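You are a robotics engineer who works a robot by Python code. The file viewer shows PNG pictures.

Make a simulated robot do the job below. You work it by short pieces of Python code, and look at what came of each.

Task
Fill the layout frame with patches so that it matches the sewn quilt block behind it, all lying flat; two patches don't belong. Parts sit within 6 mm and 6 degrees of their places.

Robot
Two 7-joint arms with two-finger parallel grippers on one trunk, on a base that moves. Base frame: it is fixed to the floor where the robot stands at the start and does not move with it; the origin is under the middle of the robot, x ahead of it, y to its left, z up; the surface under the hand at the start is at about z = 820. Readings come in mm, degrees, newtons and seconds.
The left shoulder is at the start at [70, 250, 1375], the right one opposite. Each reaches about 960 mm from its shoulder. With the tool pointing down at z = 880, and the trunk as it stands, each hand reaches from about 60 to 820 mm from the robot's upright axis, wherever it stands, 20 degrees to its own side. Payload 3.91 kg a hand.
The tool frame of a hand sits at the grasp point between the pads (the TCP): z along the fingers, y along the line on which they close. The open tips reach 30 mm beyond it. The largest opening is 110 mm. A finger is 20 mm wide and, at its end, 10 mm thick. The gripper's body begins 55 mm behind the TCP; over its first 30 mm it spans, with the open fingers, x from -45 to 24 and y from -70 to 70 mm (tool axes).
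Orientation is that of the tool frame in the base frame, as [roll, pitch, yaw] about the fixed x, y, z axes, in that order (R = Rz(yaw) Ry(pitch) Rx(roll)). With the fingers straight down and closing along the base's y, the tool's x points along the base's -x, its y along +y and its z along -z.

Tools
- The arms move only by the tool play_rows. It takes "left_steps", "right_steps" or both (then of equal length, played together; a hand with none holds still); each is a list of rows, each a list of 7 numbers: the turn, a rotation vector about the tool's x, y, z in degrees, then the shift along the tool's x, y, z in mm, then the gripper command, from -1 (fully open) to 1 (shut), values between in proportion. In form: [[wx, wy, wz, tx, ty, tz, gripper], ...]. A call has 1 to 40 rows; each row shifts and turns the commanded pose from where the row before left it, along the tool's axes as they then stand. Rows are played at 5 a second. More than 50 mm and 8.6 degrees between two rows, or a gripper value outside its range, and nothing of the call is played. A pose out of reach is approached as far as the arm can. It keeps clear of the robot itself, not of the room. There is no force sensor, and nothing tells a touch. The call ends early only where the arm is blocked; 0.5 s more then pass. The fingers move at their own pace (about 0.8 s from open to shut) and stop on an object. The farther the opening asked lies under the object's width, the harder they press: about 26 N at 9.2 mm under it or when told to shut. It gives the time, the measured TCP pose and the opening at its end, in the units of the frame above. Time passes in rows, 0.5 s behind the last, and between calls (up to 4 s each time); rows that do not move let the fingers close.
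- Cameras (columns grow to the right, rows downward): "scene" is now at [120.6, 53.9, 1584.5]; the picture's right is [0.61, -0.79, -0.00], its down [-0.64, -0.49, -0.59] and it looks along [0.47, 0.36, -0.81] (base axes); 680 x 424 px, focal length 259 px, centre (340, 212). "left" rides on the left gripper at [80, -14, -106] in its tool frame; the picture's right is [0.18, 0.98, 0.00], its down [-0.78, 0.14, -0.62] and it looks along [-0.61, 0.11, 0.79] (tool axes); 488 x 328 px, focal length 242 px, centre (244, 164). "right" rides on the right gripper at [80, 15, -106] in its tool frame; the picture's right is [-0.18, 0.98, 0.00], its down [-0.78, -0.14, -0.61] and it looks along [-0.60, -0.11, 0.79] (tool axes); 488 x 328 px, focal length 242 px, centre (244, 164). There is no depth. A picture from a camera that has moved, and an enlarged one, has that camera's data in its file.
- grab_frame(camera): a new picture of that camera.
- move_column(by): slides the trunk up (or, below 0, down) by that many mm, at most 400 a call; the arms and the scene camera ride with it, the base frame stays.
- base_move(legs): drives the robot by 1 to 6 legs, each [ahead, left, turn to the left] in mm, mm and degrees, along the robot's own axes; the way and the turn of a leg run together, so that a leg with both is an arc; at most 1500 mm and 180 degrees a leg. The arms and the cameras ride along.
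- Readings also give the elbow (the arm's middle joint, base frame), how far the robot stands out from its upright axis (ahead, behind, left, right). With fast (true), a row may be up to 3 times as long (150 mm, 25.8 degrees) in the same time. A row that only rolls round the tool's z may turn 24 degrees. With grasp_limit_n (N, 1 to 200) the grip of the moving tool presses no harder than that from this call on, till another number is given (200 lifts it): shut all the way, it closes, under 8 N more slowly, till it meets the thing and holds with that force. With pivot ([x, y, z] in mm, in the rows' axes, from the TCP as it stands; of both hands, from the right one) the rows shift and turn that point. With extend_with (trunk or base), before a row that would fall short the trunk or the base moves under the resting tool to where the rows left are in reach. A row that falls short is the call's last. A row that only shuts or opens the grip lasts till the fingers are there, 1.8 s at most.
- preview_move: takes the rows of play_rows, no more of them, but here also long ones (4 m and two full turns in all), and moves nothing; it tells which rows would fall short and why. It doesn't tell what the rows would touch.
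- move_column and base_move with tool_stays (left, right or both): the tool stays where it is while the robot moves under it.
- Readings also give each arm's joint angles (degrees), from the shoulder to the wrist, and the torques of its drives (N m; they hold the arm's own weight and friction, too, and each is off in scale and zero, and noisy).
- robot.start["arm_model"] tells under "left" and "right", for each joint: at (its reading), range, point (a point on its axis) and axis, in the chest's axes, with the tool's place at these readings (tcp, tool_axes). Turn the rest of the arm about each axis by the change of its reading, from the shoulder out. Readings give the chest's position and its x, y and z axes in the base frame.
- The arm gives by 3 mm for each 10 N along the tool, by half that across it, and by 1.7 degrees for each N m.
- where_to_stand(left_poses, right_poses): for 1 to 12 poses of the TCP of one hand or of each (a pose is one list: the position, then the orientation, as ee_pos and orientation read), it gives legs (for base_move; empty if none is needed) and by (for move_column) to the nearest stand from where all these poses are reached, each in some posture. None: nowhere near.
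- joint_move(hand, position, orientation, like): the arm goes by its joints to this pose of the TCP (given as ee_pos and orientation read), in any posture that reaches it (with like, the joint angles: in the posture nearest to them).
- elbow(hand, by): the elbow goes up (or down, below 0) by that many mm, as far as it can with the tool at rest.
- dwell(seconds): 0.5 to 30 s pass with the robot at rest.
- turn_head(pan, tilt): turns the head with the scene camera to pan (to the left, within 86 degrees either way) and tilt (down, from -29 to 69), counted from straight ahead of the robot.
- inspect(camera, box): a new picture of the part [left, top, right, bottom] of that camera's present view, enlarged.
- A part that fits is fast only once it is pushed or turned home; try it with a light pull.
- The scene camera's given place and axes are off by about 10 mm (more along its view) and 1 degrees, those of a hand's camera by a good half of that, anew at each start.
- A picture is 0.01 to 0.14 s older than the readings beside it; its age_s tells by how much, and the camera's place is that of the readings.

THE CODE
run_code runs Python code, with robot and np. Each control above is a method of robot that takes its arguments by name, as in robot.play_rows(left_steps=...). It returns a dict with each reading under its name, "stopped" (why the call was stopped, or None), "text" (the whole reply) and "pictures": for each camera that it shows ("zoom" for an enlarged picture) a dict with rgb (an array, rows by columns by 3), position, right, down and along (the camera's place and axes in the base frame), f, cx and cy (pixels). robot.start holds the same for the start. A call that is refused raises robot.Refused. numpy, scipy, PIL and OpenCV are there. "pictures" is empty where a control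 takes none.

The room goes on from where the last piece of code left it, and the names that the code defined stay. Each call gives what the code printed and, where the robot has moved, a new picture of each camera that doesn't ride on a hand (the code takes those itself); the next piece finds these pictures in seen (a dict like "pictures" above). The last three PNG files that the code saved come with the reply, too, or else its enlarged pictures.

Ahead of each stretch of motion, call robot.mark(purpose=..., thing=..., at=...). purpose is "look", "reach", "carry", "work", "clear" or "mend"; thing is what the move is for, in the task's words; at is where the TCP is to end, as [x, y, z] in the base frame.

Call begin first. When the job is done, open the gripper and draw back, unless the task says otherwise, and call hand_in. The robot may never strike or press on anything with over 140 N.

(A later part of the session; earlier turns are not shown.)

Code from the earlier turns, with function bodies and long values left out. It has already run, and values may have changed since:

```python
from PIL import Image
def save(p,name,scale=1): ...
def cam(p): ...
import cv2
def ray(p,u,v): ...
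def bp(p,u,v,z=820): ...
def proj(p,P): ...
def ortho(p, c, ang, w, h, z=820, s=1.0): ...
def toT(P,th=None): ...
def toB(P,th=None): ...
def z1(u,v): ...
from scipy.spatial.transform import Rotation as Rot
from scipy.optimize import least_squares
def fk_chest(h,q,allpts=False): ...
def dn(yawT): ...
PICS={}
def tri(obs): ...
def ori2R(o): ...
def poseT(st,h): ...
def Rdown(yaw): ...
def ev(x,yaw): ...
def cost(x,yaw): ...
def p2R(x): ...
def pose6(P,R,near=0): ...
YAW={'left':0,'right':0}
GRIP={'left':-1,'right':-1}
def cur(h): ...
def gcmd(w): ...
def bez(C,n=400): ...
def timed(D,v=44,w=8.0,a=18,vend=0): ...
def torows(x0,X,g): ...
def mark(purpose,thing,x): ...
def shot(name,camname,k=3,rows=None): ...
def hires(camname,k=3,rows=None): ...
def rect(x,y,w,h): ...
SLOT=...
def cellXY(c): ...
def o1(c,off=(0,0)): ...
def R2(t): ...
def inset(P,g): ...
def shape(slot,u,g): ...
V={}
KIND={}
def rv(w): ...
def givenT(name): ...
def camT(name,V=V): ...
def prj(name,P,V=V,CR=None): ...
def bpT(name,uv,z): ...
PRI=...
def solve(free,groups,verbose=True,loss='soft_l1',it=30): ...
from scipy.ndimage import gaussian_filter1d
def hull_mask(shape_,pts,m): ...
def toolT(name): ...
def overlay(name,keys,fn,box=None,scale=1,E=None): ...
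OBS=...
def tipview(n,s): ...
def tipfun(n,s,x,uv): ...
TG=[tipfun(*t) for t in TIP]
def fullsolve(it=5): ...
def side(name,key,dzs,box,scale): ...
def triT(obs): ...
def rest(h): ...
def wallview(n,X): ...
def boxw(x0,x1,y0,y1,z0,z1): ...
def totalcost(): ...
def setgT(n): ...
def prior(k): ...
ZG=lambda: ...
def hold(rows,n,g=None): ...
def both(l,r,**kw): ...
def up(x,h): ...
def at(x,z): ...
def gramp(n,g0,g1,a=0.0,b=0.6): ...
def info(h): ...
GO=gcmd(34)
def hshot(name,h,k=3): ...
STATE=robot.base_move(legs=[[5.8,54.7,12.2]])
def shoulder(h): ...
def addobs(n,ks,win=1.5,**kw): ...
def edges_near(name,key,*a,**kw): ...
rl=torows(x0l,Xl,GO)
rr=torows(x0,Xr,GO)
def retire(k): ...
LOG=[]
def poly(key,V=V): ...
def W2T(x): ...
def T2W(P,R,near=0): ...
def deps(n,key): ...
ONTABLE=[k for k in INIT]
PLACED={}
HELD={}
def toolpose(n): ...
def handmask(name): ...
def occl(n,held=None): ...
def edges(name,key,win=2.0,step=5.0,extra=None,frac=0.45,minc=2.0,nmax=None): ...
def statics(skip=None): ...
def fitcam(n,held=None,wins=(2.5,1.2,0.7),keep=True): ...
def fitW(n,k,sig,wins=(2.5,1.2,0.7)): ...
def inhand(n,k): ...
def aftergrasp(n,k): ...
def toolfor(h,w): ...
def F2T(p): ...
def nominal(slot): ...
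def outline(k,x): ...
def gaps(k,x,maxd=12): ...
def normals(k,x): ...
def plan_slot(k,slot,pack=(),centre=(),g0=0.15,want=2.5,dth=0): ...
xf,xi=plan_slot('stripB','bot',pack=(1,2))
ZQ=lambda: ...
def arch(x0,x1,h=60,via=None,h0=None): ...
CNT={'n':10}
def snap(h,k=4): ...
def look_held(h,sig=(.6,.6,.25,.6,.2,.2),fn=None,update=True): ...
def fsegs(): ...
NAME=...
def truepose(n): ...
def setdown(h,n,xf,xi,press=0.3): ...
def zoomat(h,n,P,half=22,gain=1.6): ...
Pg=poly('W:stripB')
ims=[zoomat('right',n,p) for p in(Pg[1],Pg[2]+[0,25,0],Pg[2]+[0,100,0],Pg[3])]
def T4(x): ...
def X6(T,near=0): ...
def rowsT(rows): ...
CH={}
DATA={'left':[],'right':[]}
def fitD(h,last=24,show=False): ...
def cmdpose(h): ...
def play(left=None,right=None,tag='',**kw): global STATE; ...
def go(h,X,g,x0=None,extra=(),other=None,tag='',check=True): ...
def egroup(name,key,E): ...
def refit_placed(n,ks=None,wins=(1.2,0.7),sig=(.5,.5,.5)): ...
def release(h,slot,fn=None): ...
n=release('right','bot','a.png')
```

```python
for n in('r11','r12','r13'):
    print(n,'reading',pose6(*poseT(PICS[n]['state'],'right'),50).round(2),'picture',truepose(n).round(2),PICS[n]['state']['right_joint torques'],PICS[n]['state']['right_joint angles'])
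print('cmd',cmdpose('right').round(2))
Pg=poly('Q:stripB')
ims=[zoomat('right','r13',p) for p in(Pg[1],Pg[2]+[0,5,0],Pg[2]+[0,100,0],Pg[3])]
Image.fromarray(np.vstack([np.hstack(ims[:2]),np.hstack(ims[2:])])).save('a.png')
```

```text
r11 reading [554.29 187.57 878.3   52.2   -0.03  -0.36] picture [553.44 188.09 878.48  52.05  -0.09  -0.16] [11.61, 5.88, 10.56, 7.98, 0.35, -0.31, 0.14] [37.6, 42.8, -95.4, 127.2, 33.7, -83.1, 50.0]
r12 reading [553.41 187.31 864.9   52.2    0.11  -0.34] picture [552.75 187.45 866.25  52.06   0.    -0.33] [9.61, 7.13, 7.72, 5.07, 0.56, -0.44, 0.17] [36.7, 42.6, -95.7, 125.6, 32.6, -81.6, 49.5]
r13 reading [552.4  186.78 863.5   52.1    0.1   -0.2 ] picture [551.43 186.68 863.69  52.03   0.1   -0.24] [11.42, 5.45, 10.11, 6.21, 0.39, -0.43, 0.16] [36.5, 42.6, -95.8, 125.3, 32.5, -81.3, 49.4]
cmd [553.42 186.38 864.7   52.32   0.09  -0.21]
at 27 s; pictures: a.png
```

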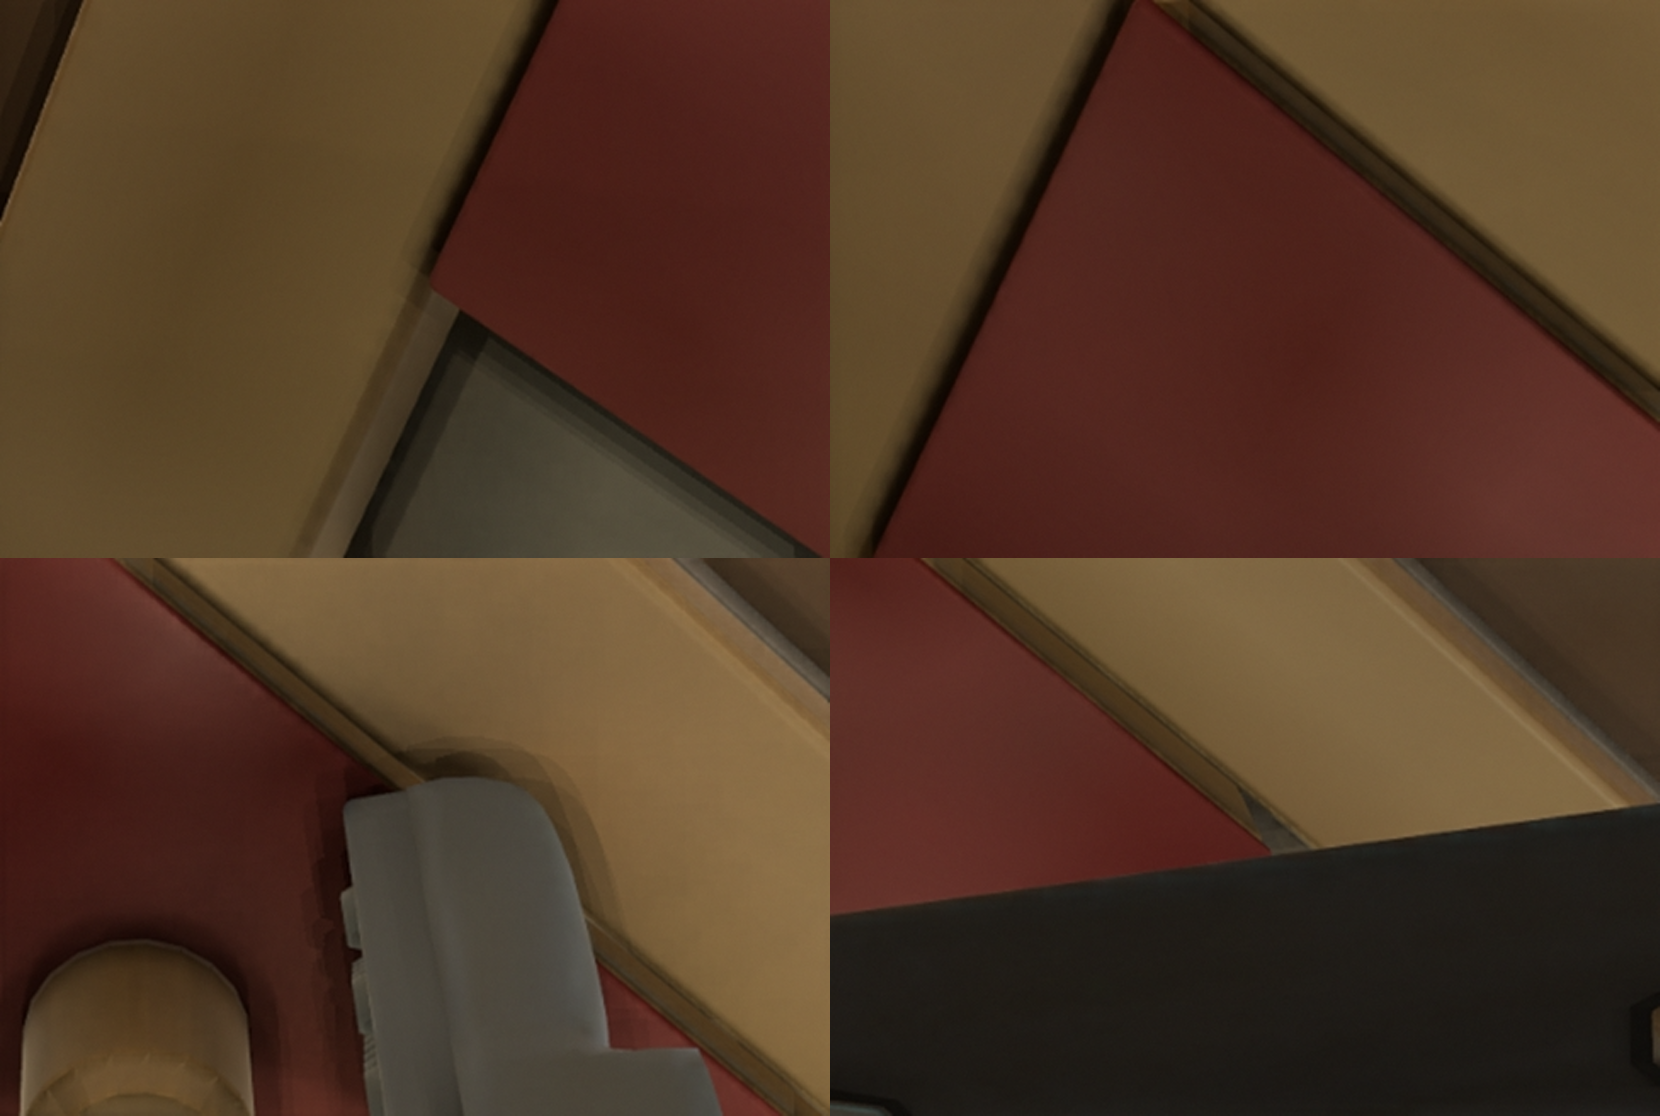

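```python
V['Fw']=np.array([288.6,320.8,6.0]); PRI['Fw']=([288.6,320.8,6.0],[3,3,.2])
_poly1=poly
def poly(key,V=V):
    if key in('Flo','Fhi'):
        h,w,t=V['Fw']; S_=np.array([[1,1],[1,-1],[-1,-1],[-1,1]])*[h/2,w/2]; x=V['F']
        return np.c_[S_@R2(x[2]).T+x[:2],np.full(4,V['z'][1]-(t if key=='Flo' else 0.5))]
    return _poly1(key,V)
_deps1=deps
def deps(n,key): return _deps1(n,key)+(['Fw'] if key in('Flo','Fhi') else [])
_edges1=edges
def edges(name,key,win=2.0,step=5.0,extra=None,**kw):
    if key not in('Flo','Fhi'): return _edges1(name,key,win,step,extra,**kw)
    p=PICS[name]; img=p['rgb']; H,W=img.shape[:2]; CR=camT(name); m=handmask(name); Pg=poly(key); out=[]
    pl=[outline(j,V['Q:'+j]) for j in p.get('placed',PLACED)]
    for i in range(4):
        a,b=Pg[i],Pg[(i+1)%4]; L=np.linalg.norm(b-a); e=(b-a)/L; nrm=np.array([-e[1],e[0],0]) # into the wood
        dirc=(a-CR[0]); tn=(dirc@nrm)/(-dirc[2])
        if (key=='Flo' and tn<0.05) or (key=='Fhi' and not -0.9<tn<0.0): continue
        for t in np.linspace(8,L-8,40)/L:
            c=a+(b-a)*t
            if ((c-CR[0])@CR[1])[2]<40: continue
            if any(cv2.pointPolygonTest(O.astype(np.float32),(float(c[0]),float(c[1])),True)>-9 for O in pl): continue
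            q0,qt,qn=prj(name,[c,c+e,c+nrm],CR=CR)
            if not(0<q0[0]<W and 0<q0[1]<H): continue
            tv=qt-q0; st=np.linalg.norm(tv); tv/=st; nv=np.array([-tv[1],tv[0]]); sn=(qn-q0)@nv
            if sn<0: nv=-nv; sn=-sn
            if key=='Flo' and tn*6*sn<3.5: continue
            r=max(win*sn,2.5); sig=max(0.8,0.12*sn); ss=np.arange(-r-3*sig-2,r+3*sig+.01,0.5); hw=2.5*st; tt=np.linspace(-hw,hw,max(3,int(hw*1.5)))
            g=q0+ss[:,None,None]*nv+tt[None,:,None]*tv
            if g[...,0].min()<1 or g[...,1].min()<1 or g[...,0].max()>W-2 or g[...,1].max()>H-2: continue
            gi=g.astype(int)
            if m[gi[...,1],gi[...,0]].any() or (extra is not None and extra[gi[...,1],gi[...,0]].any()): continue
            g=(g-.5).astype(np.float32); pr=cv2.remap(img,g[...,0],g[...,1],cv2.INTER_LINEAR).astype(float).mean(1)
            c0=pr[:3].mean(0); kap=(c0[0]+1)/(c0[2]+1)
            if kap>1.6: continue
            mag=gaussian_filter1d(pr[:,0]-kap*pr[:,2],sig*2,order=1,mode='nearest')*2
            pk=np.where((np.abs(ss[1:-1])<=r)&(mag[1:-1]>=mag[:-2])&(mag[1:-1]>mag[2:]))[0]+1
            if not len(pk) or mag[pk].max()*sig<1.5: continue
            j=pk[mag[pk]>=0.35*mag[pk].max()][0]; s=ss[j]+0.25*(mag[j-1]-mag[j+1])/(mag[j-1]-2*mag[j]+mag[j+1])
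            out.append((i,t,*(q0+s*nv),*nv,sn))
    return np.array(out)
def egroup(name,key,E):
    i=E[:,0].astype(int); t=E[:,1:2]; uv=E[:,2:4]; nv=E[:,4:6]; s=np.sqrt(0.6**2+(0.12*E[:,6])**2)*(1.5 if PICS[name]['cam']=='scene' else 1)
    sb={'Fin':0.5,'Fout':0.4,'Flo':0.1,'Fhi':0.1}.get(key,0.06)+0.15/np.median(E[:,6])
    def raw(V):
        Pg=poly(key,V); c=Pg[i]*(1-t)+np.roll(Pg,-1,0)[i]*t
        return ((prj(name,c,V)-uv)*nv).sum(1)/s
    r0=raw(V); A=np.eye(len(i))
    for e in set(i):
        m=np.where(i==e)[0]; m=m[np.abs(r0[m]-np.median(r0[m]))<4]
        if not len(m): continue
        u_=sb*E[m,6]/s[m]; q=u_@u_; A[np.ix_(m,m)]-=(1-1/np.sqrt(1+q))*np.outer(u_,u_)/q
    f=lambda V:A@raw(V); f.raw=raw; f.mm=lambda V:raw(V)*s/E[:,6]
    return f,deps(name,key)
def statics(skip=None): return ['P:'+k for k in ONTABLE if k!=skip]+['Q:'+k for k in PLACED if k!=skip]+['Fin','Fout','Flo','Fhi']
for n in PICS:
    PICS[n]['placed']=['stripB'] if n in('r12','r13') else []
    if n in('l2',): continue
    addobs(n,['Flo','Fhi'],1.5,extra=occl(n,'stripB') if n=='r12' else None)
OBS.pop(('r11','Flo'),None); OBS.pop(('r11','Fhi'),None)
addobs('r13',['Q:stripB','Fin','Fout'],0.7)
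PRI['Q:stripB']=(V['Q:stripB'].copy(),[3,3,3]); PRI['mat']=(4,[.15])
def fullsolve(it=5):
    free=[k for k in V if k!='knob' and not k.startswith('W:')]
    sd_=solve(free,[egroup(n,k,E) for (n,k),E in OBS.items()]+TG,it=it)
    for k in('M:left','M:right','ug','z','F','Fd','Fw','mat'): print(k,V[k].round(2),sd_[k].round(2))
    return sd_
sd_=fullsolve()
for (n,k),E in OBS.items():
    if k in('Flo','Fhi'): r_=egroup(n,k,E)[0].mm(V); print(n,k,{int(e):(int((E[:,0]==e).sum()),round(float(np.median(r_[E[:,0]==e])),2)) for e in set(E[:,0])})
for n in('r11','r12','r13'): print(n,V['S:'+n].round(2),truepose(n).round(2))
import inspect as _i
def gaps(k,x,maxd=12):
    Pg=outline(k,x); obs=[outline(j,V['Q:'+j]) for j in PLACED if j!=k]
    Fi=poly('Fhi')[:,:2][::-1]; segs=[(O[i],O[(i+1)%len(O)]) for O in obs+[Fi] for i in range(len(O))]
    out=[]
    for i in range(len(Pg)):
        a,b=Pg[i],Pg[(i+1)%len(Pg)]; L=np.linalg.norm(b-a); e=(b-a)/L; nr=np.array([-e[1],e[0]]); best=maxd
        for c,d in segs:
            e2=(d-c)/np.linalg.norm(d-c)
            if e2@e>-0.98: continue
            s0,s1=(d-a)@e,(c-a)@e; lo,hi=max(s0,0),min(s1,L)
            if hi-lo<7: continue
            for s in(lo,hi):
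                dist=((d+(c-d)*(s-s0)/(s1-s0))-a)@nr
                if dist>-8: best=min(best,dist)
        out.append(best)
    return np.array(out)
print(V['Q:stripB'],gaps('stripB',V['Q:stripB']))
```

```text
n 6320 median|r| 0.14 iters 3
M:left [-4.93  6.44  1.69 -0.27 -0.1   0.5 ] [0.22 0.25 0.64 0.08 0.06 0.05]
M:right [-0.7   2.8  -5.98  0.23 -0.39  0.47] [0.16 0.2  0.63 0.05 0.04 0.04]
ug [31.96  0.29] [0.02 0.02]
z [826.27 830.23] [0.66 0.66]
F [678.   254.23   0.71] [0.32 0.23 0.03]
Fd [288.99 321.6   15.62] [0.28 0.27 0.09]
Fw [289.   320.8    5.97] [0.22 0.25 0.11]
mat [4.05] [0.15]
s0 Flo {0: (35, -0.37), 3: (1, -1.03)}
s0 Fhi {1: (40, 0.02), 2: (40, 0.16)}
l0 Flo {0: (26, -0.11), 1: (15, -0.1)}
r0 Flo {0: (7, -0.09)}
r0 Fhi {1: (21, -0.02)}
s1 Flo {0: (40, -0.23)}
s1 Fhi {2: (40, 0.05)}
r1 Flo {1: (11, -0.31)}
s2 Flo {0: (40, -0.07)}
s2 Fhi {2: (40, 0.04)}
r2 Flo {0: (40, -0.04), 1: (11, -0.14), 3: (1, -0.22)}
r4 Flo {0: (10, 0.12)}
r4 Fhi {1: (9, -0.02)}
s3 Flo {0: (40, -0.18)}
s3 Fhi {2: (40, 0.01)}
r12 Flo {0: (5, 0.08), 1: (34, -0.07)}
r13 Flo {0: (5, 0.1), 1: (34, 0.55)}
r11 [-0.43  0.62 -0.46 -0.08  0.07 -0.09] [553.81 187.94 877.69  52.11  -0.1   -0.29]
r12 [-0.32 -0.25  0.54  0.04 -0.12 -0.04] [553.36 187.08 865.61  52.15   0.15  -0.46]
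r13 [-0.53 -0.36 -0.11  0.04 -0.07  0.04] [551.97 186.55 863.5   52.14   0.14  -0.27]
[554.81386565 188.57838124   0.4559406 ] [12.          0.59822711  0.4021363  12.        ]
at 27 s; pictures: none, as the robot has not moved
```

```python
def grasp_pose(k,yaw,tilt=0,clear=3.0):
    R=Rdown(yaw)@rv([0,-tilt,0]); xg=3 if tilt else 0
    P=np.array([*V['P:'+k][:2],V['z'][0]+clear+(10-xg)*np.sin(np.radians(tilt))])-R@[xg,0,30]
    return pose6(P,R,yaw)
def soft(X):
    """ease the last row in"""
    a,b=X[-2],X[-1]; return np.vstack([X[:-1],a+(b-a)*0.75,b])
def sbias(h,x):
    """picture pose minus reading, from the nearest pictures"""
    ns=[n for n in PICS if PICS[n]['cam']==h and 'S:'+n in V and np.abs(V['S:'+n]).max()>0]
    d=[];w=[]
    for n in ns:
        a=poseT(PICS[n]['state'],h)[0]; d.append(toolpose(n)[0]-a); w.append(np.exp(-np.linalg.norm(a-x[:3])/120))
    return np.array(w)@np.array(d)/(sum(w)+0.5)
def reach(h,k,yaw,tilt=0,hgt=55,via=None,other=None,path=None):
    xg=grasp_pose(k,yaw,tilt); xg[:3]-=sbias(h,xg); x0=cmdpose(h)
    X=soft(path(x0,xg) if path else arch(x0,xg,hgt,via)); mark('reach',NAME[k],xg)
    go(h,X,gramp(len(X),GRIP[h],GO,0.25,0.6),other=other,tag='reach')
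    n=snap(h); Es,sd=fitcam(n); Pt,Rt=toolpose(n); kn=np.array([*V['P:'+k][:2],V['z'][0]+6]); t=Rt.T@(kn-Pt)
    low=min((Pt+Rt@[x,0,30])[2] for x in(-10,10))-V['z'][0]
    E=Es.get('P:'+k,[]); ok=len(E)>=8 and (np.abs(egroup(n,'P:'+k,E)[0].mm(V))<0.4).mean()>0.7
    print(n,'S',V['S:'+n].round(2),'knob in tool',t.round(2),'tip clearance',round(low,2),'edges',len(E),ok)
    if not(ok and abs(t[1])<4 and abs(t[0])<6 and 0.3<low<5.5):
        overlay(n,statics()+['K:'+k],'bad.png',[0,0,1952,860],0.8); raise RuntimeError('check the grasp')
    return n
def grip(h,k):
    mark('reach',NAME[k],cur(h)); r=play(**{h:[[0.,0,0,0,0,0,1.]]}); w=r[h+'_grip_width']; assert 9<w<13,w
    n=snap(h); aftergrasp(n,k); return n
def carry(h,slot,xf,xi,hgt=55,via=None,other=None,fn='a.png',dth=0):
    k=HELD[h][0]; xh=toolfor(h,[xi[0],xi[1],ZQ()+13,xi[2],0,0]); xh[:3]-=sbias(h,xh)
    X=soft(arch(cmdpose(h),xh,hgt,via)); mark('carry',NAME[k],xh); go(h,X,1,other=other,tag='hover')
    assert 9<STATE[h+'_grip_width']<13
    return look_held(h,fn=fn)
def turnsym(k,want):
    """pick the half-turn twin of a symmetric patch whose needed turn is nearest to want"""
    if len(SLOT[KIND[k]])==3: return
    th=V['P:'+k][2]; c=[th+180*i for i in(-1,0,1)]; t2=min(c,key=lambda t:abs((V['F'][2]-t)-want))
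    if t2!=th:
        retire(k); V['P:'+k][2]=t2
turnsym('wallA',-91); print(V['P:wallA'])
n=reach('right','wallA',75); grip('right','wallA')
xf,xi=plan_slot('wallA','wallL',pack=(2,3),g0=0.0); print(xf,xi)
n=carry('right','wallL',xf,xi)
```

```text
[747.37790389  -1.48017251  91.49272041]
right 13 rows, off by [ 0.46 -2.73 -0.7  -0.3  -0.32 -0.02] w 34.2 elbow [ 597. -276. 1254.] q7 -10.1 t 30.0
r14 S [ 0.23  0.96 -0.52  0.08  0.04  0.04] knob in tool [-1.5   0.99 25.98] tip clearance 1.94 edges 26 True
grasp wallA S [ 0.39  1.1  -0.73  0.04  0.08  0.05] n 103 W [748.23  -1.46 826.31  91.45  -0.14  -0.  ] fit 28 0.29 1.0 in hand [-1.57  0.03 31.96]
[583.41664637 393.78426213   0.70781403] [585.96664637 391.28426213   0.70781403]
right 17 rows, off by [-0.26  0.11 -2.41  0.19 -0.32 -0.27] w 11.0 elbow [ 617.   24. 1052.] q7 113.2 t 34.3
r16 S [-0.97 -0.05  0.32  0.2  -0.09  0.01] n 209 | W [585.16 391.62 841.24   0.87  -0.11  -0.34] dz 10.92 slip [-0.09  0.02 -0.01 -0.03  0.    0.01] fit 28 0.06 1.0 gaps [12.   12.    1.65  2.04]
at 34 s; pictures: scene, a.png
```

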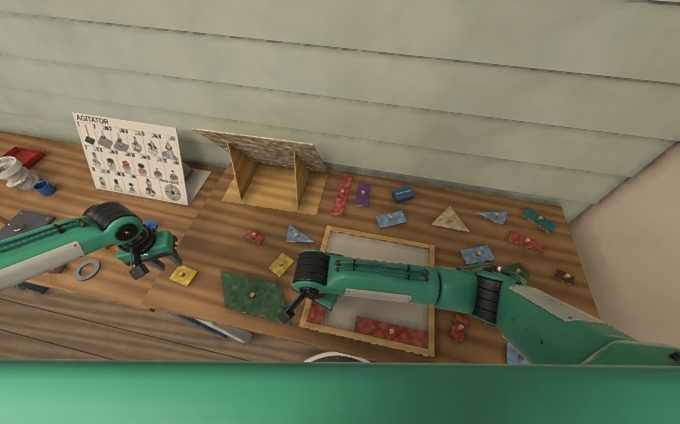

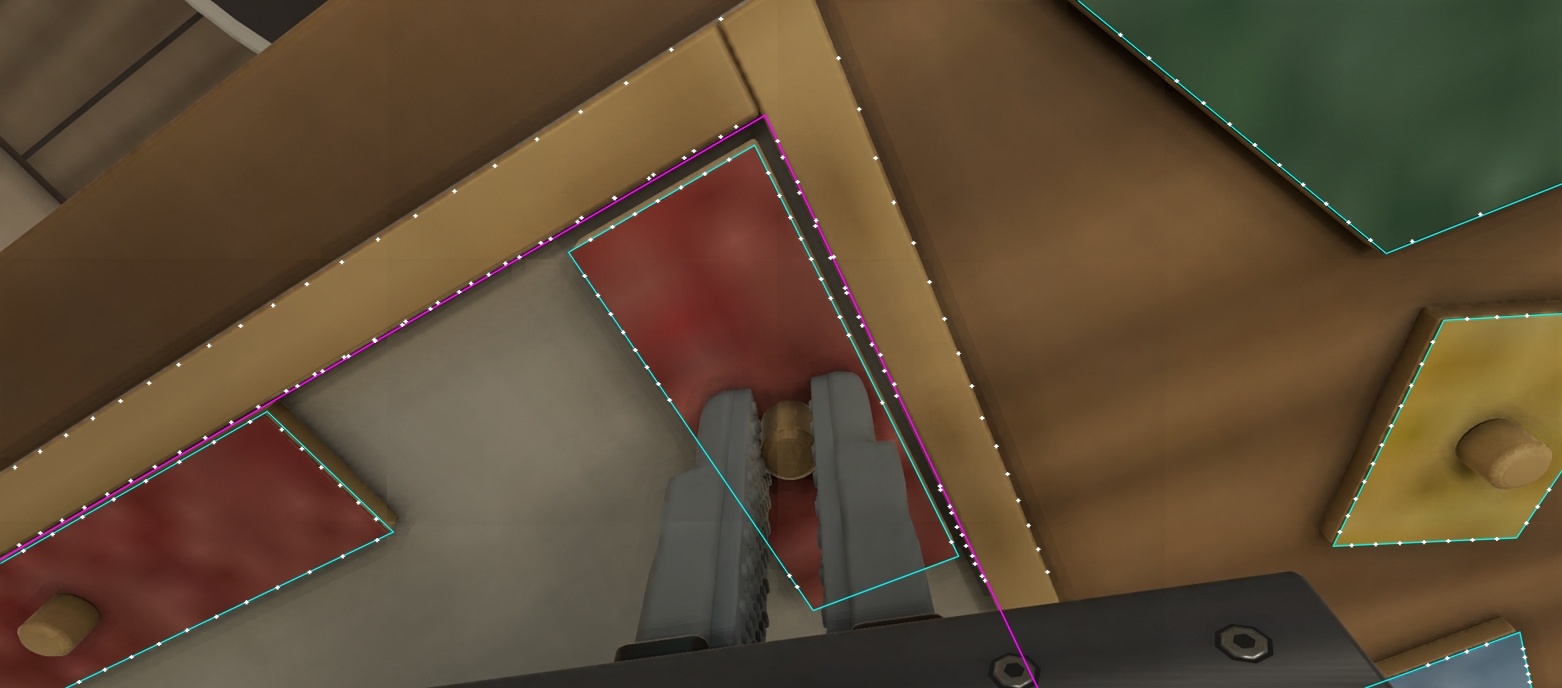

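```python
def setdown(h,n,xf,xi,zend=0.4,fn='a.png'):
    k=HELD[h][0]; w=V['W:'+k]; dz=w[2]-ZQ()
    def T(x,z): return toolfor(h,[x[0],x[1],ZQ()+z,x[2],0,0])
    x0=truepose(n); X=[T(xi,max(dz-2,9)),T(xi,7),T(xi,4)]
    d=np.linalg.norm((xf-xi)[:2])
    if d>0.3: X+=[T(xi+(xf-xi)*.3,1.9),T(xi+(xf-xi)*.8,1.1),T(xf,zend)]
    else: X+=[T(xf,1.6),T(xf,zend)]
    X=np.array(X); mark('carry',NAME[k],X[-1])
    r0=cur(h); go(h,X,1,x0=x0,tag='set'); n2=look_held(h,sig=(.8,.8,.3,1,.4,.4),fn=fn)
    print('   asked',(X[-1]-x0).round(2),'read',(cur(h)-r0).round(2),'seen',(truepose(n2)-x0).round(2)); return n2
xf,xi=plan_slot('wallA','wallL',pack=(2,3),g0=-0.2)
n=setdown('right',n,xf,xi); print(xf)
```

```text
right 6 rows, off by [-0.48 -0.85  1.   -0.34 -0.46  0.31] w 11.0 elbow [ 614.   19. 1047.] q7 113.1 t 35.6
r17 S [ 0.57  0.96 -0.85  0.02 -0.27 -0.09] n 155 | W [583.92 393.65 831.04   0.08  -0.27  -0.17] dz 0.71 slip [ 0.18 -0.12 -0.17 -0.2   0.17 -0.21] fit 27 0.21 1.0 gaps [12.   12.    0.29 -0.43]
   asked [ -1.75   2.3  -10.51  -0.17   0.11   0.34] read [-3.02  1.81 -9.2  -0.5  -0.15  0.57] seen [ -1.2    2.35 -10.03  -0.6   -0.33   0.39]
[583.21419096 393.98177619   0.70781403]
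at 36 s; pictures: scene, a.png
```

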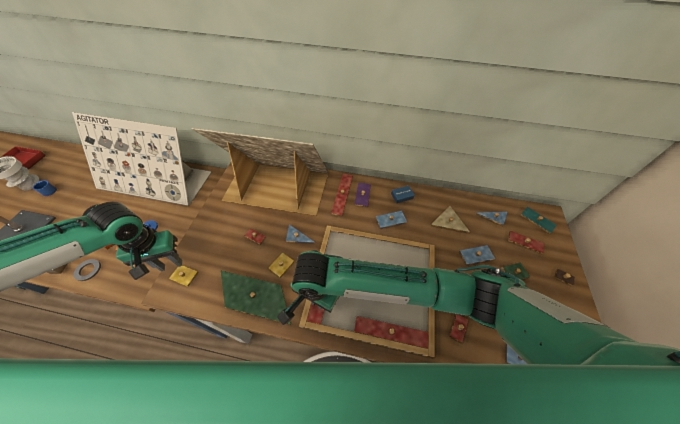

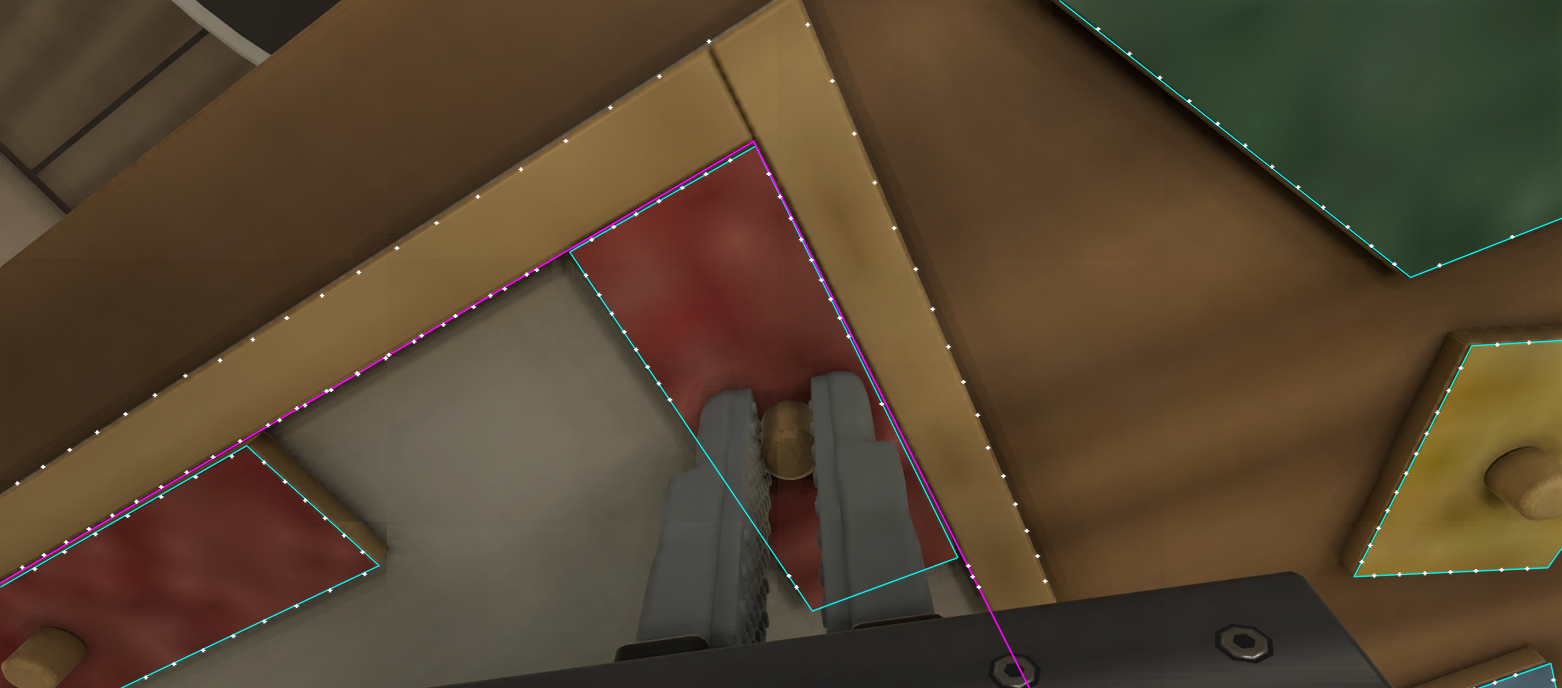

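```python
def frame_moved(n,apply=True,verbose=True,tabwin=(2.5,1.2,0.8)):
    """camera from loose patches plus reading, frame (with its patches) free"""
    h=PICS[n]['cam']; held=HELD[h][0] if h in HELD else None
    F0=V['F'].copy(); Q0={k:V['Q:'+k].copy() for k in PLACED}; S0_=V['S:'+n].copy()
    def carryQ(V):
        for k in PLACED: V['Q:'+k]=np.array([*(V['F'][:2]+R2(V['F'][2]-F0[2])@(Q0[k][:2]-F0[:2])),Q0[k][2]+V['F'][2]-F0[2]])
    PRI['F']=(F0,[2,2,.5])
    for w in tabwin:
        ex=occl(n,held); Es={k:edges(n,k,w,extra=ex) for k in statics(held)}; Es={k:E for k,E in Es.items() if len(E)>=3}
        G=[]
        for k,E in Es.items():
            f,d=egroup(n,k,E)
            G.append(((lambda V,f=f:(carryQ(V),f(V))[1]),['S:'+n,'F']) if k[0] in'FQ' else (f,d))
        sd=solve(['S:'+n,'F'],G,verbose=False,it=8); carryQ(V)
    del PRI['F']; d=V['F']-F0
    if verbose: print(n,'frame shift',d.round(2),'sd',sd['F'].round(2),'S',V['S:'+n].round(2),[k for k in Es if k[0]=='P'])
    if not apply:
        V['F']=F0; V['S:'+n]=S0_
        for k in PLACED: V['Q:'+k]=Q0[k]
    return d
def sshot(k=5):
    CNT['n']+=1; n='s%d'%CNT['n']; shot(n,'scene',k,[1,2,3,4]); V['S:'+n]=np.zeros(6)
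    im=PICS[n]['rgb'].astype(int); g=((im[...,1]>im[...,0]*1.5)&(im[...,1]>60)&(im[...,2]>im[...,0]*1.1)).astype(np.uint8)
    g[:,:]=cv2.morphologyEx(g,cv2.MORPH_OPEN,np.ones((9,9),np.uint8)); g=cv2.dilate(g,np.ones((15,15),np.uint8)); g[358*k:]=1
    PICS[n]['mask']=g; return n
frame_moved('r17',apply=False)
ns=sshot(); frame_moved(ns,apply=False)
frame_moved('r16',apply=False)
```

```text
r17 frame shift [ 0.84 -0.17  0.04] sd [0.22 0.2  0.05] S [ 0.88  0.75 -0.76  0.01 -0.24  0.02] ['P:triL', 'P:yelA', 'P:roof']
s18 frame shift [ 0.2  -0.4  -0.01] sd [0.11 0.18 0.02] S [-0.72  0.17  0.03 -0.   -0.02 -0.01] ['P:stripA', 'P:purple', 'P:skyA', 'P:gable', 'P:skyB', 'P:green', 'P:redA', 'P:lintel', 'P:redB', 'P:skyC', 'P:chimB', 'P:wallB', 'P:triR', 'P:triL', 'P:redC', 'P:yelA', 'P:yelB', 'P:roof']
r16 frame shift [0.87 0.06 0.01] sd [0.2  0.22 0.04] S [-0.31  0.93 -0.43  0.05 -0.17  0.01] ['P:triL', 'P:yelA', 'P:roof']
at 36 s; pictures: 441_zoom.png, 442_zoom.png, 443_zoom.png
```

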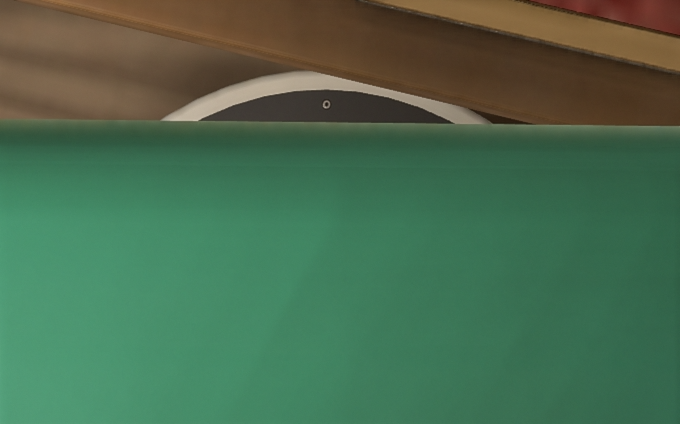

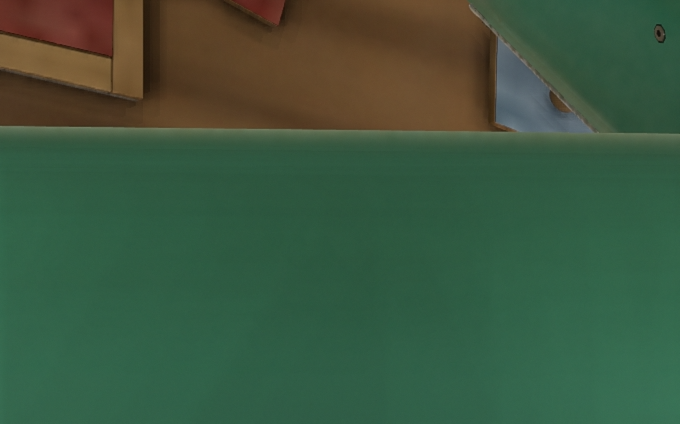

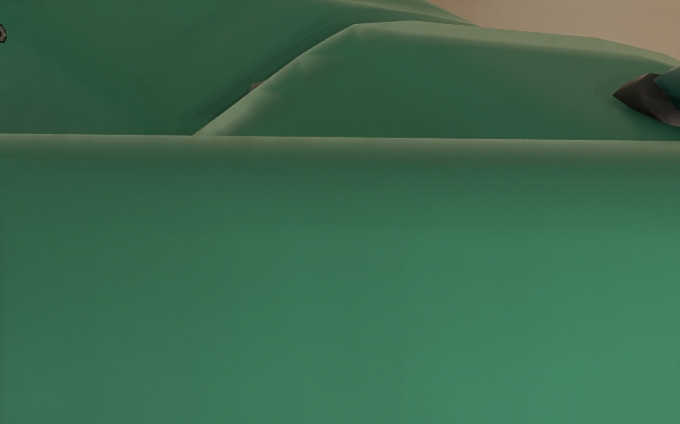

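```python
PICS['r16']['placed']=['stripB']; PICS['r17']['placed']=['stripB']
def resid(n):
    out=[]
    for (m,k),E in OBS.items():
        if m==n: r_=egroup(n,k,E)[0].mm(V); out.append(k+str({int(e):(int((E[:,0]==e).sum()),round(float(np.median(r_[E[:,0]==e])),2)) for e in set(E[:,0])}))
    print(n,V['S:'+n].round(2),' '.join(out))
W17=V['W:wallA'].copy()
addobs('r17',statics('wallA'),1.6,extra=occl('r17','wallA'))
V['W:wallA']=np.array([585.16,391.62,841.24,.87,-.11,-.34]); addobs('r16',statics('wallA'),1.6,extra=occl('r16','wallA')); V['W:wallA']=W17
addobs('s18',statics('wallA'),1.2)
sd_=fullsolve(6)
for n in('r13','r16','r17'): resid(n)
print(V['Q:stripB'],gaps('stripB',V['Q:stripB']))
overlay('r17',[q for q in statics('wallA') if q[0]!='F']+fsegs(),'a.png',[0,0,1952,860],0.8,[E for (m,k),E in OBS.items() if m=='r17'])
```

```text
n 7836 median|r| 0.15 iters 5
M:left [-4.93  6.45  1.81 -0.25 -0.1   0.5 ] [0.22 0.24 0.53 0.08 0.06 0.05]
M:right [-0.83  2.71 -5.71  0.21 -0.35  0.49] [0.14 0.18 0.49 0.04 0.04 0.04]
ug [31.94  0.27] [0.02 0.02]
z [826.23 830.06] [0.49 0.5 ]
F [677.95 253.94   0.7 ] [0.25 0.19 0.03]
Fd [289.98 321.87  15.36] [0.2  0.19 0.06]
Fw [288.84 320.95   5.92] [0.18 0.2  0.09]
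mat [4.22] [0.13]
r13 [ 0.01 -0.78 -0.09  0.03 -0.05  0.02] Flo{0: (5, -0.03), 1: (34, 0.55)} Q:stripB{0: (8, 0.03), 1: (6, 0.19), 2: (11, -0.06)} Fin{0: (4, -0.53), 1: (29, -0.54), 2: (11, -1.62)} Fout{0: (5, -0.17), 1: (25, 0.65), 2: (18, 0.35)}
r16 [-0.56  0.53  0.19  0.08 -0.06 -0.  ] P:triL{0: (11, -0.04), 1: (3, -0.11), 2: (4, -0.16)} P:yelA{0: (7, 0.03), 1: (11, 0.04), 2: (3, 0.02), 3: (3, -0.01)} P:roof{0: (2, 0.14), 1: (11, 0.04)} Q:stripB{0: (13, 0.04), 2: (8, 0.01), 3: (6, 0.41)} Fin{1: (7, -0.22), 2: (25, -0.47), 3: (13, 0.45)} Fout{1: (6, -0.38), 2: (21, -0.32), 3: (16, -0.37)} Flo{1: (9, 0.09)} Fhi{2: (15, 0.29), 3: (12, -0.31)}
r17 [ 0.76  0.51 -0.42  0.02 -0.17 -0.  ] P:triL{1: (3, -0.13), 2: (5, -0.2)} P:yelA{0: (7, 0.03), 1: (11, -0.01), 2: (2, 0.07)} P:roof{0: (2, 0.04), 1: (12, -0.01)} Q:stripB{0: (13, -0.15), 2: (7, 0.2), 3: (6, 0.13)} Fin{1: (6, -0.51), 2: (19, -0.68), 3: (2, -0.08)} Fout{1: (5, -0.6), 2: (20, 0.55), 3: (16, -0.62)} Flo{1: (7, 0.36)} Fhi{2: (10, 0.5), 3: (1, -0.58)}
[555.32743596 188.04912389   0.44026731] [12.          0.46409553  0.88548024 12.        ]
at 36 s; pictures: a.png
```

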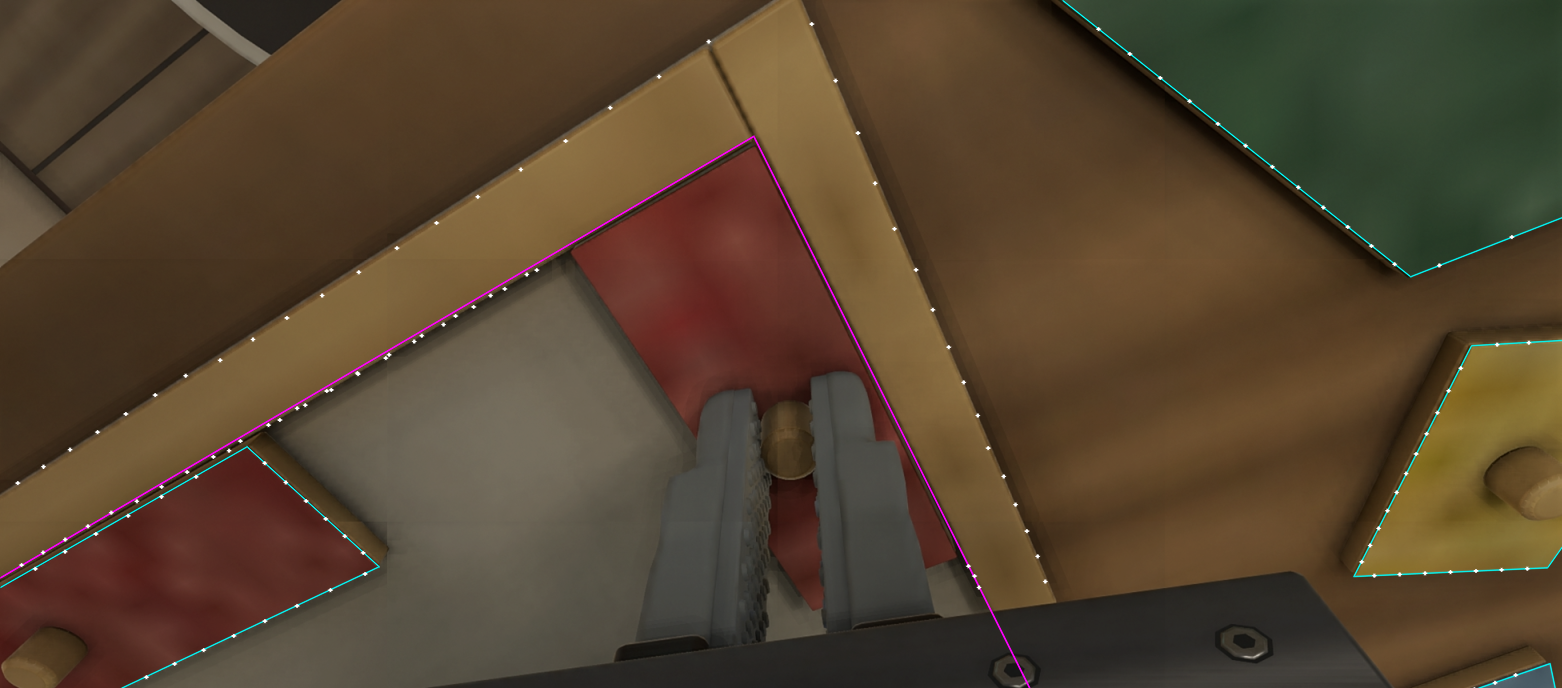

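```python
for c in('scene','left','right'): V['L:'+c]=np.zeros(2); PRI['L:'+c]=(0,[1.,1.])   # percent: focal length, radial term
def prj(name,P,V=V,CR=None):
    p=PICS[name]; C,R=CR or camT(name,V); d=(np.asarray(P,float)-C)@R; x=d[...,:2]/np.maximum(d[...,2:],1); l=V['L:'+p['cam']]*0.01
    return p['f']*(1+l[0])*x*(1+l[1]*np.minimum((x*x).sum(-1,keepdims=True),2))+[p['cx'],p['cy']]
_deps2=deps
def deps(n,key): return _deps2(n,key)+([] if key.startswith('W:') else ['L:'+PICS[n]['cam']])
for (n,k) in list(OBS):
    if k=='Fin' and (n[0]!='s' or n=='s18') or (n=='s18' and k in('Flo','Fhi')): del OBS[n,k]
def statics(skip=None): return ['P:'+k for k in ONTABLE if k!=skip]+['Q:'+k for k in PLACED if k!=skip]+['Fout','Flo','Fhi']
PRI['Q:stripB']=(V['Q:stripB'].copy(),[3,3,3])
def cost_all(): return round(sum((4*np.log1p((f(V)/2)**2)).sum() for f,_ in [egroup(n,k,E) for (n,k),E in OBS.items()]+TG),1)
for c in('scene','left','right'): PRI['L:'+c]=(0,[1e-3,1e-3])
sd_=fullsolve(8); print(cost_all())
for c in('scene','left','right'): PRI['L:'+c]=(0,[1,1])
sd_=fullsolve(8); print(cost_all(),[(V['L:'+c].round(2),sd_['L:'+c].round(2)) for c in('scene','left','right')])
for n in('r13','r16','r17','r14','r5','r2'): resid(n)
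```

```text
n 7377 median|r| 0.14 iters 4
M:left [-4.92  6.45  1.76 -0.26 -0.11  0.51] [0.22 0.24 0.53 0.08 0.06 0.05]
M:right [-0.86  2.72 -5.82  0.21 -0.35  0.5 ] [0.14 0.18 0.49 0.04 0.04 0.04]
ug [31.94  0.28] [0.02 0.02]
z [826.26 830.17] [0.49 0.51]
F [678.   253.98   0.69] [0.25 0.19 0.03]
Fd [289.01 321.37  15.78] [0.36 0.36 0.17]
Fw [288.85 320.89   6.02] [0.18 0.2  0.1 ]
mat [4.19] [0.13]
1062.3
n 7377 median|r| 0.14 iters 2
M:left [-4.91  6.45  1.83 -0.25 -0.11  0.51] [0.22 0.25 0.6  0.08 0.06 0.05]
M:right [-0.83  2.77 -5.79  0.23 -0.35  0.5 ] [0.14 0.18 0.51 0.04 0.04 0.04]
ug [31.93  0.28] [0.02 0.02]
z [826.29 830.16] [0.5  0.51]
F [677.98 254.     0.69] [0.26 0.19 0.03]
Fd [288.92 321.45  15.78] [0.37 0.37 0.17]
Fw [288.79 320.95   6.01] [0.2  0.21 0.1 ]
mat [4.19] [0.13]
1046.2 [(array([-0.05,  0.07]), array([0.12, 0.05])), (array([-0.  , -0.01]), array([0.13, 0.08])), (array([-0.03,  0.05]), array([0.07, 0.03]))]
r13 [-0.08 -0.8  -0.16  0.01 -0.07  0.03] Flo{0: (5, 0.02), 1: (34, 0.45)} Q:stripB{0: (8, -0.01), 1: (6, 0.12), 2: (11, -0.04)} Fout{0: (5, 0.02), 1: (25, 0.77), 2: (18, 0.08)}
r16 [-0.75  0.25  0.47  0.12 -0.03  0.  ] P:triL{0: (11, 0.0), 1: (3, -0.19), 2: (4, -0.12)} P:yelA{0: (7, 0.0), 1: (11, -0.03), 2: (3, -0.03), 3: (3, -0.01)} P:roof{0: (2, 0.24), 1: (11, 0.04)} Q:stripB{0: (13, 0.18), 2: (8, -0.14), 3: (6, 0.68)} Fout{1: (6, 0.01), 2: (21, -0.76), 3: (16, 0.03)} Flo{1: (9, -0.0)} Fhi{2: (15, -0.07), 3: (12, -0.09)}
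r17 [ 0.83  0.74 -0.42  0.   -0.16 -0.03] P:triL{1: (3, -0.07), 2: (5, -0.23)} P:yelA{0: (7, 0.01), 1: (11, 0.03), 2: (2, 0.11)} P:roof{0: (2, -0.01), 1: (12, 0.01)} Q:stripB{0: (13, -0.21), 2: (7, 0.26), 3: (6, -0.0)} Fout{1: (5, -0.23), 2: (20, 0.36), 3: (16, -0.51)} Flo{1: (7, 0.3)} Fhi{2: (10, 0.4), 3: (1, -0.66)}
r14 [ 0.02  0.65 -0.36  0.05  0.02  0.05] P:gable{0: (16, 0.01), 1: (5, -0.05), 2: (4, -0.02)} P:skyB{0: (16, -0.12), 1: (7, -0.02), 2: (16, -0.25), 3: (7, 0.05)} P:wallA{0: (3, 0.04), 1: (11, 0.02), 2: (6, 0.02), 3: (6, 0.02)} P:redA{0: (4, -0.03), 1: (1, -0.17)} P:redB{0: (4, 0.08), 1: (4, 0.21), 3: (6, 0.19)} Fout{1: (7, 0.23)}
r5 [ 0.26 -0.49  0.17 -0.02 -0.02  0.03] P:green{0: (7, -0.03), 1: (6, -0.04)} P:lintel{0: (3, 0.03), 1: (6, 0.05)} P:stripB{0: (4, 0.01), 1: (6, 0.01), 2: (13, -0.02)}
r2 [ 0.05  0.69  0.09  0.   -0.01  0.03] P:stripA{0: (6, 0.06), 1: (6, -0.01), 2: (14, 0.13), 3: (6, -0.04)} P:purple{0: (7, 0.04), 1: (14, -0.01), 2: (7, -0.09), 3: (14, 0.08)} P:skyA{0: (14, 0.02), 1: (7, -0.04), 2: (14, 0.04), 3: (7, -0.04)} P:gable{0: (11, -0.06), 1: (14, 0.07), 2: (8, -0.05)} P:skyB{0: (14, 0.0), 1: (7, -0.08), 2: (14, 0.02), 3: (7, -0.2)} P:green{0: (2, -0.06), 2: (6, -0.46), 3: (11, -0.03)} P:redA{0: (4, 0.22), 1: (7, 0.02), 3: (3, 0.11)} P:wallB{0: (6, 0.23), 1: (14, -0.02), 2: (3, 0.09), 3: (13, -0.01)} P:triR{0: (10, -0.0), 1: (14, -0.09), 2: (14, -0.01)} P:door{0: (7, -0.07), 1: (14, -0.21), 2: (7, -0.02), 3: (14, -0.22)} Fout{0: (14, 0.22), 1: (5, 0.3), 3: (1, 0.31)} Flo{0: (40, -0.04), 1: (11, -0.11), 3: (1, -0.17)} P:wallA_0{0: (6, -0.02), 1: (10, 0.06), 2: (5, 0.23), 3: (14, 0.01)}
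at 36 s; pictures: none, as the robot has not moved
```

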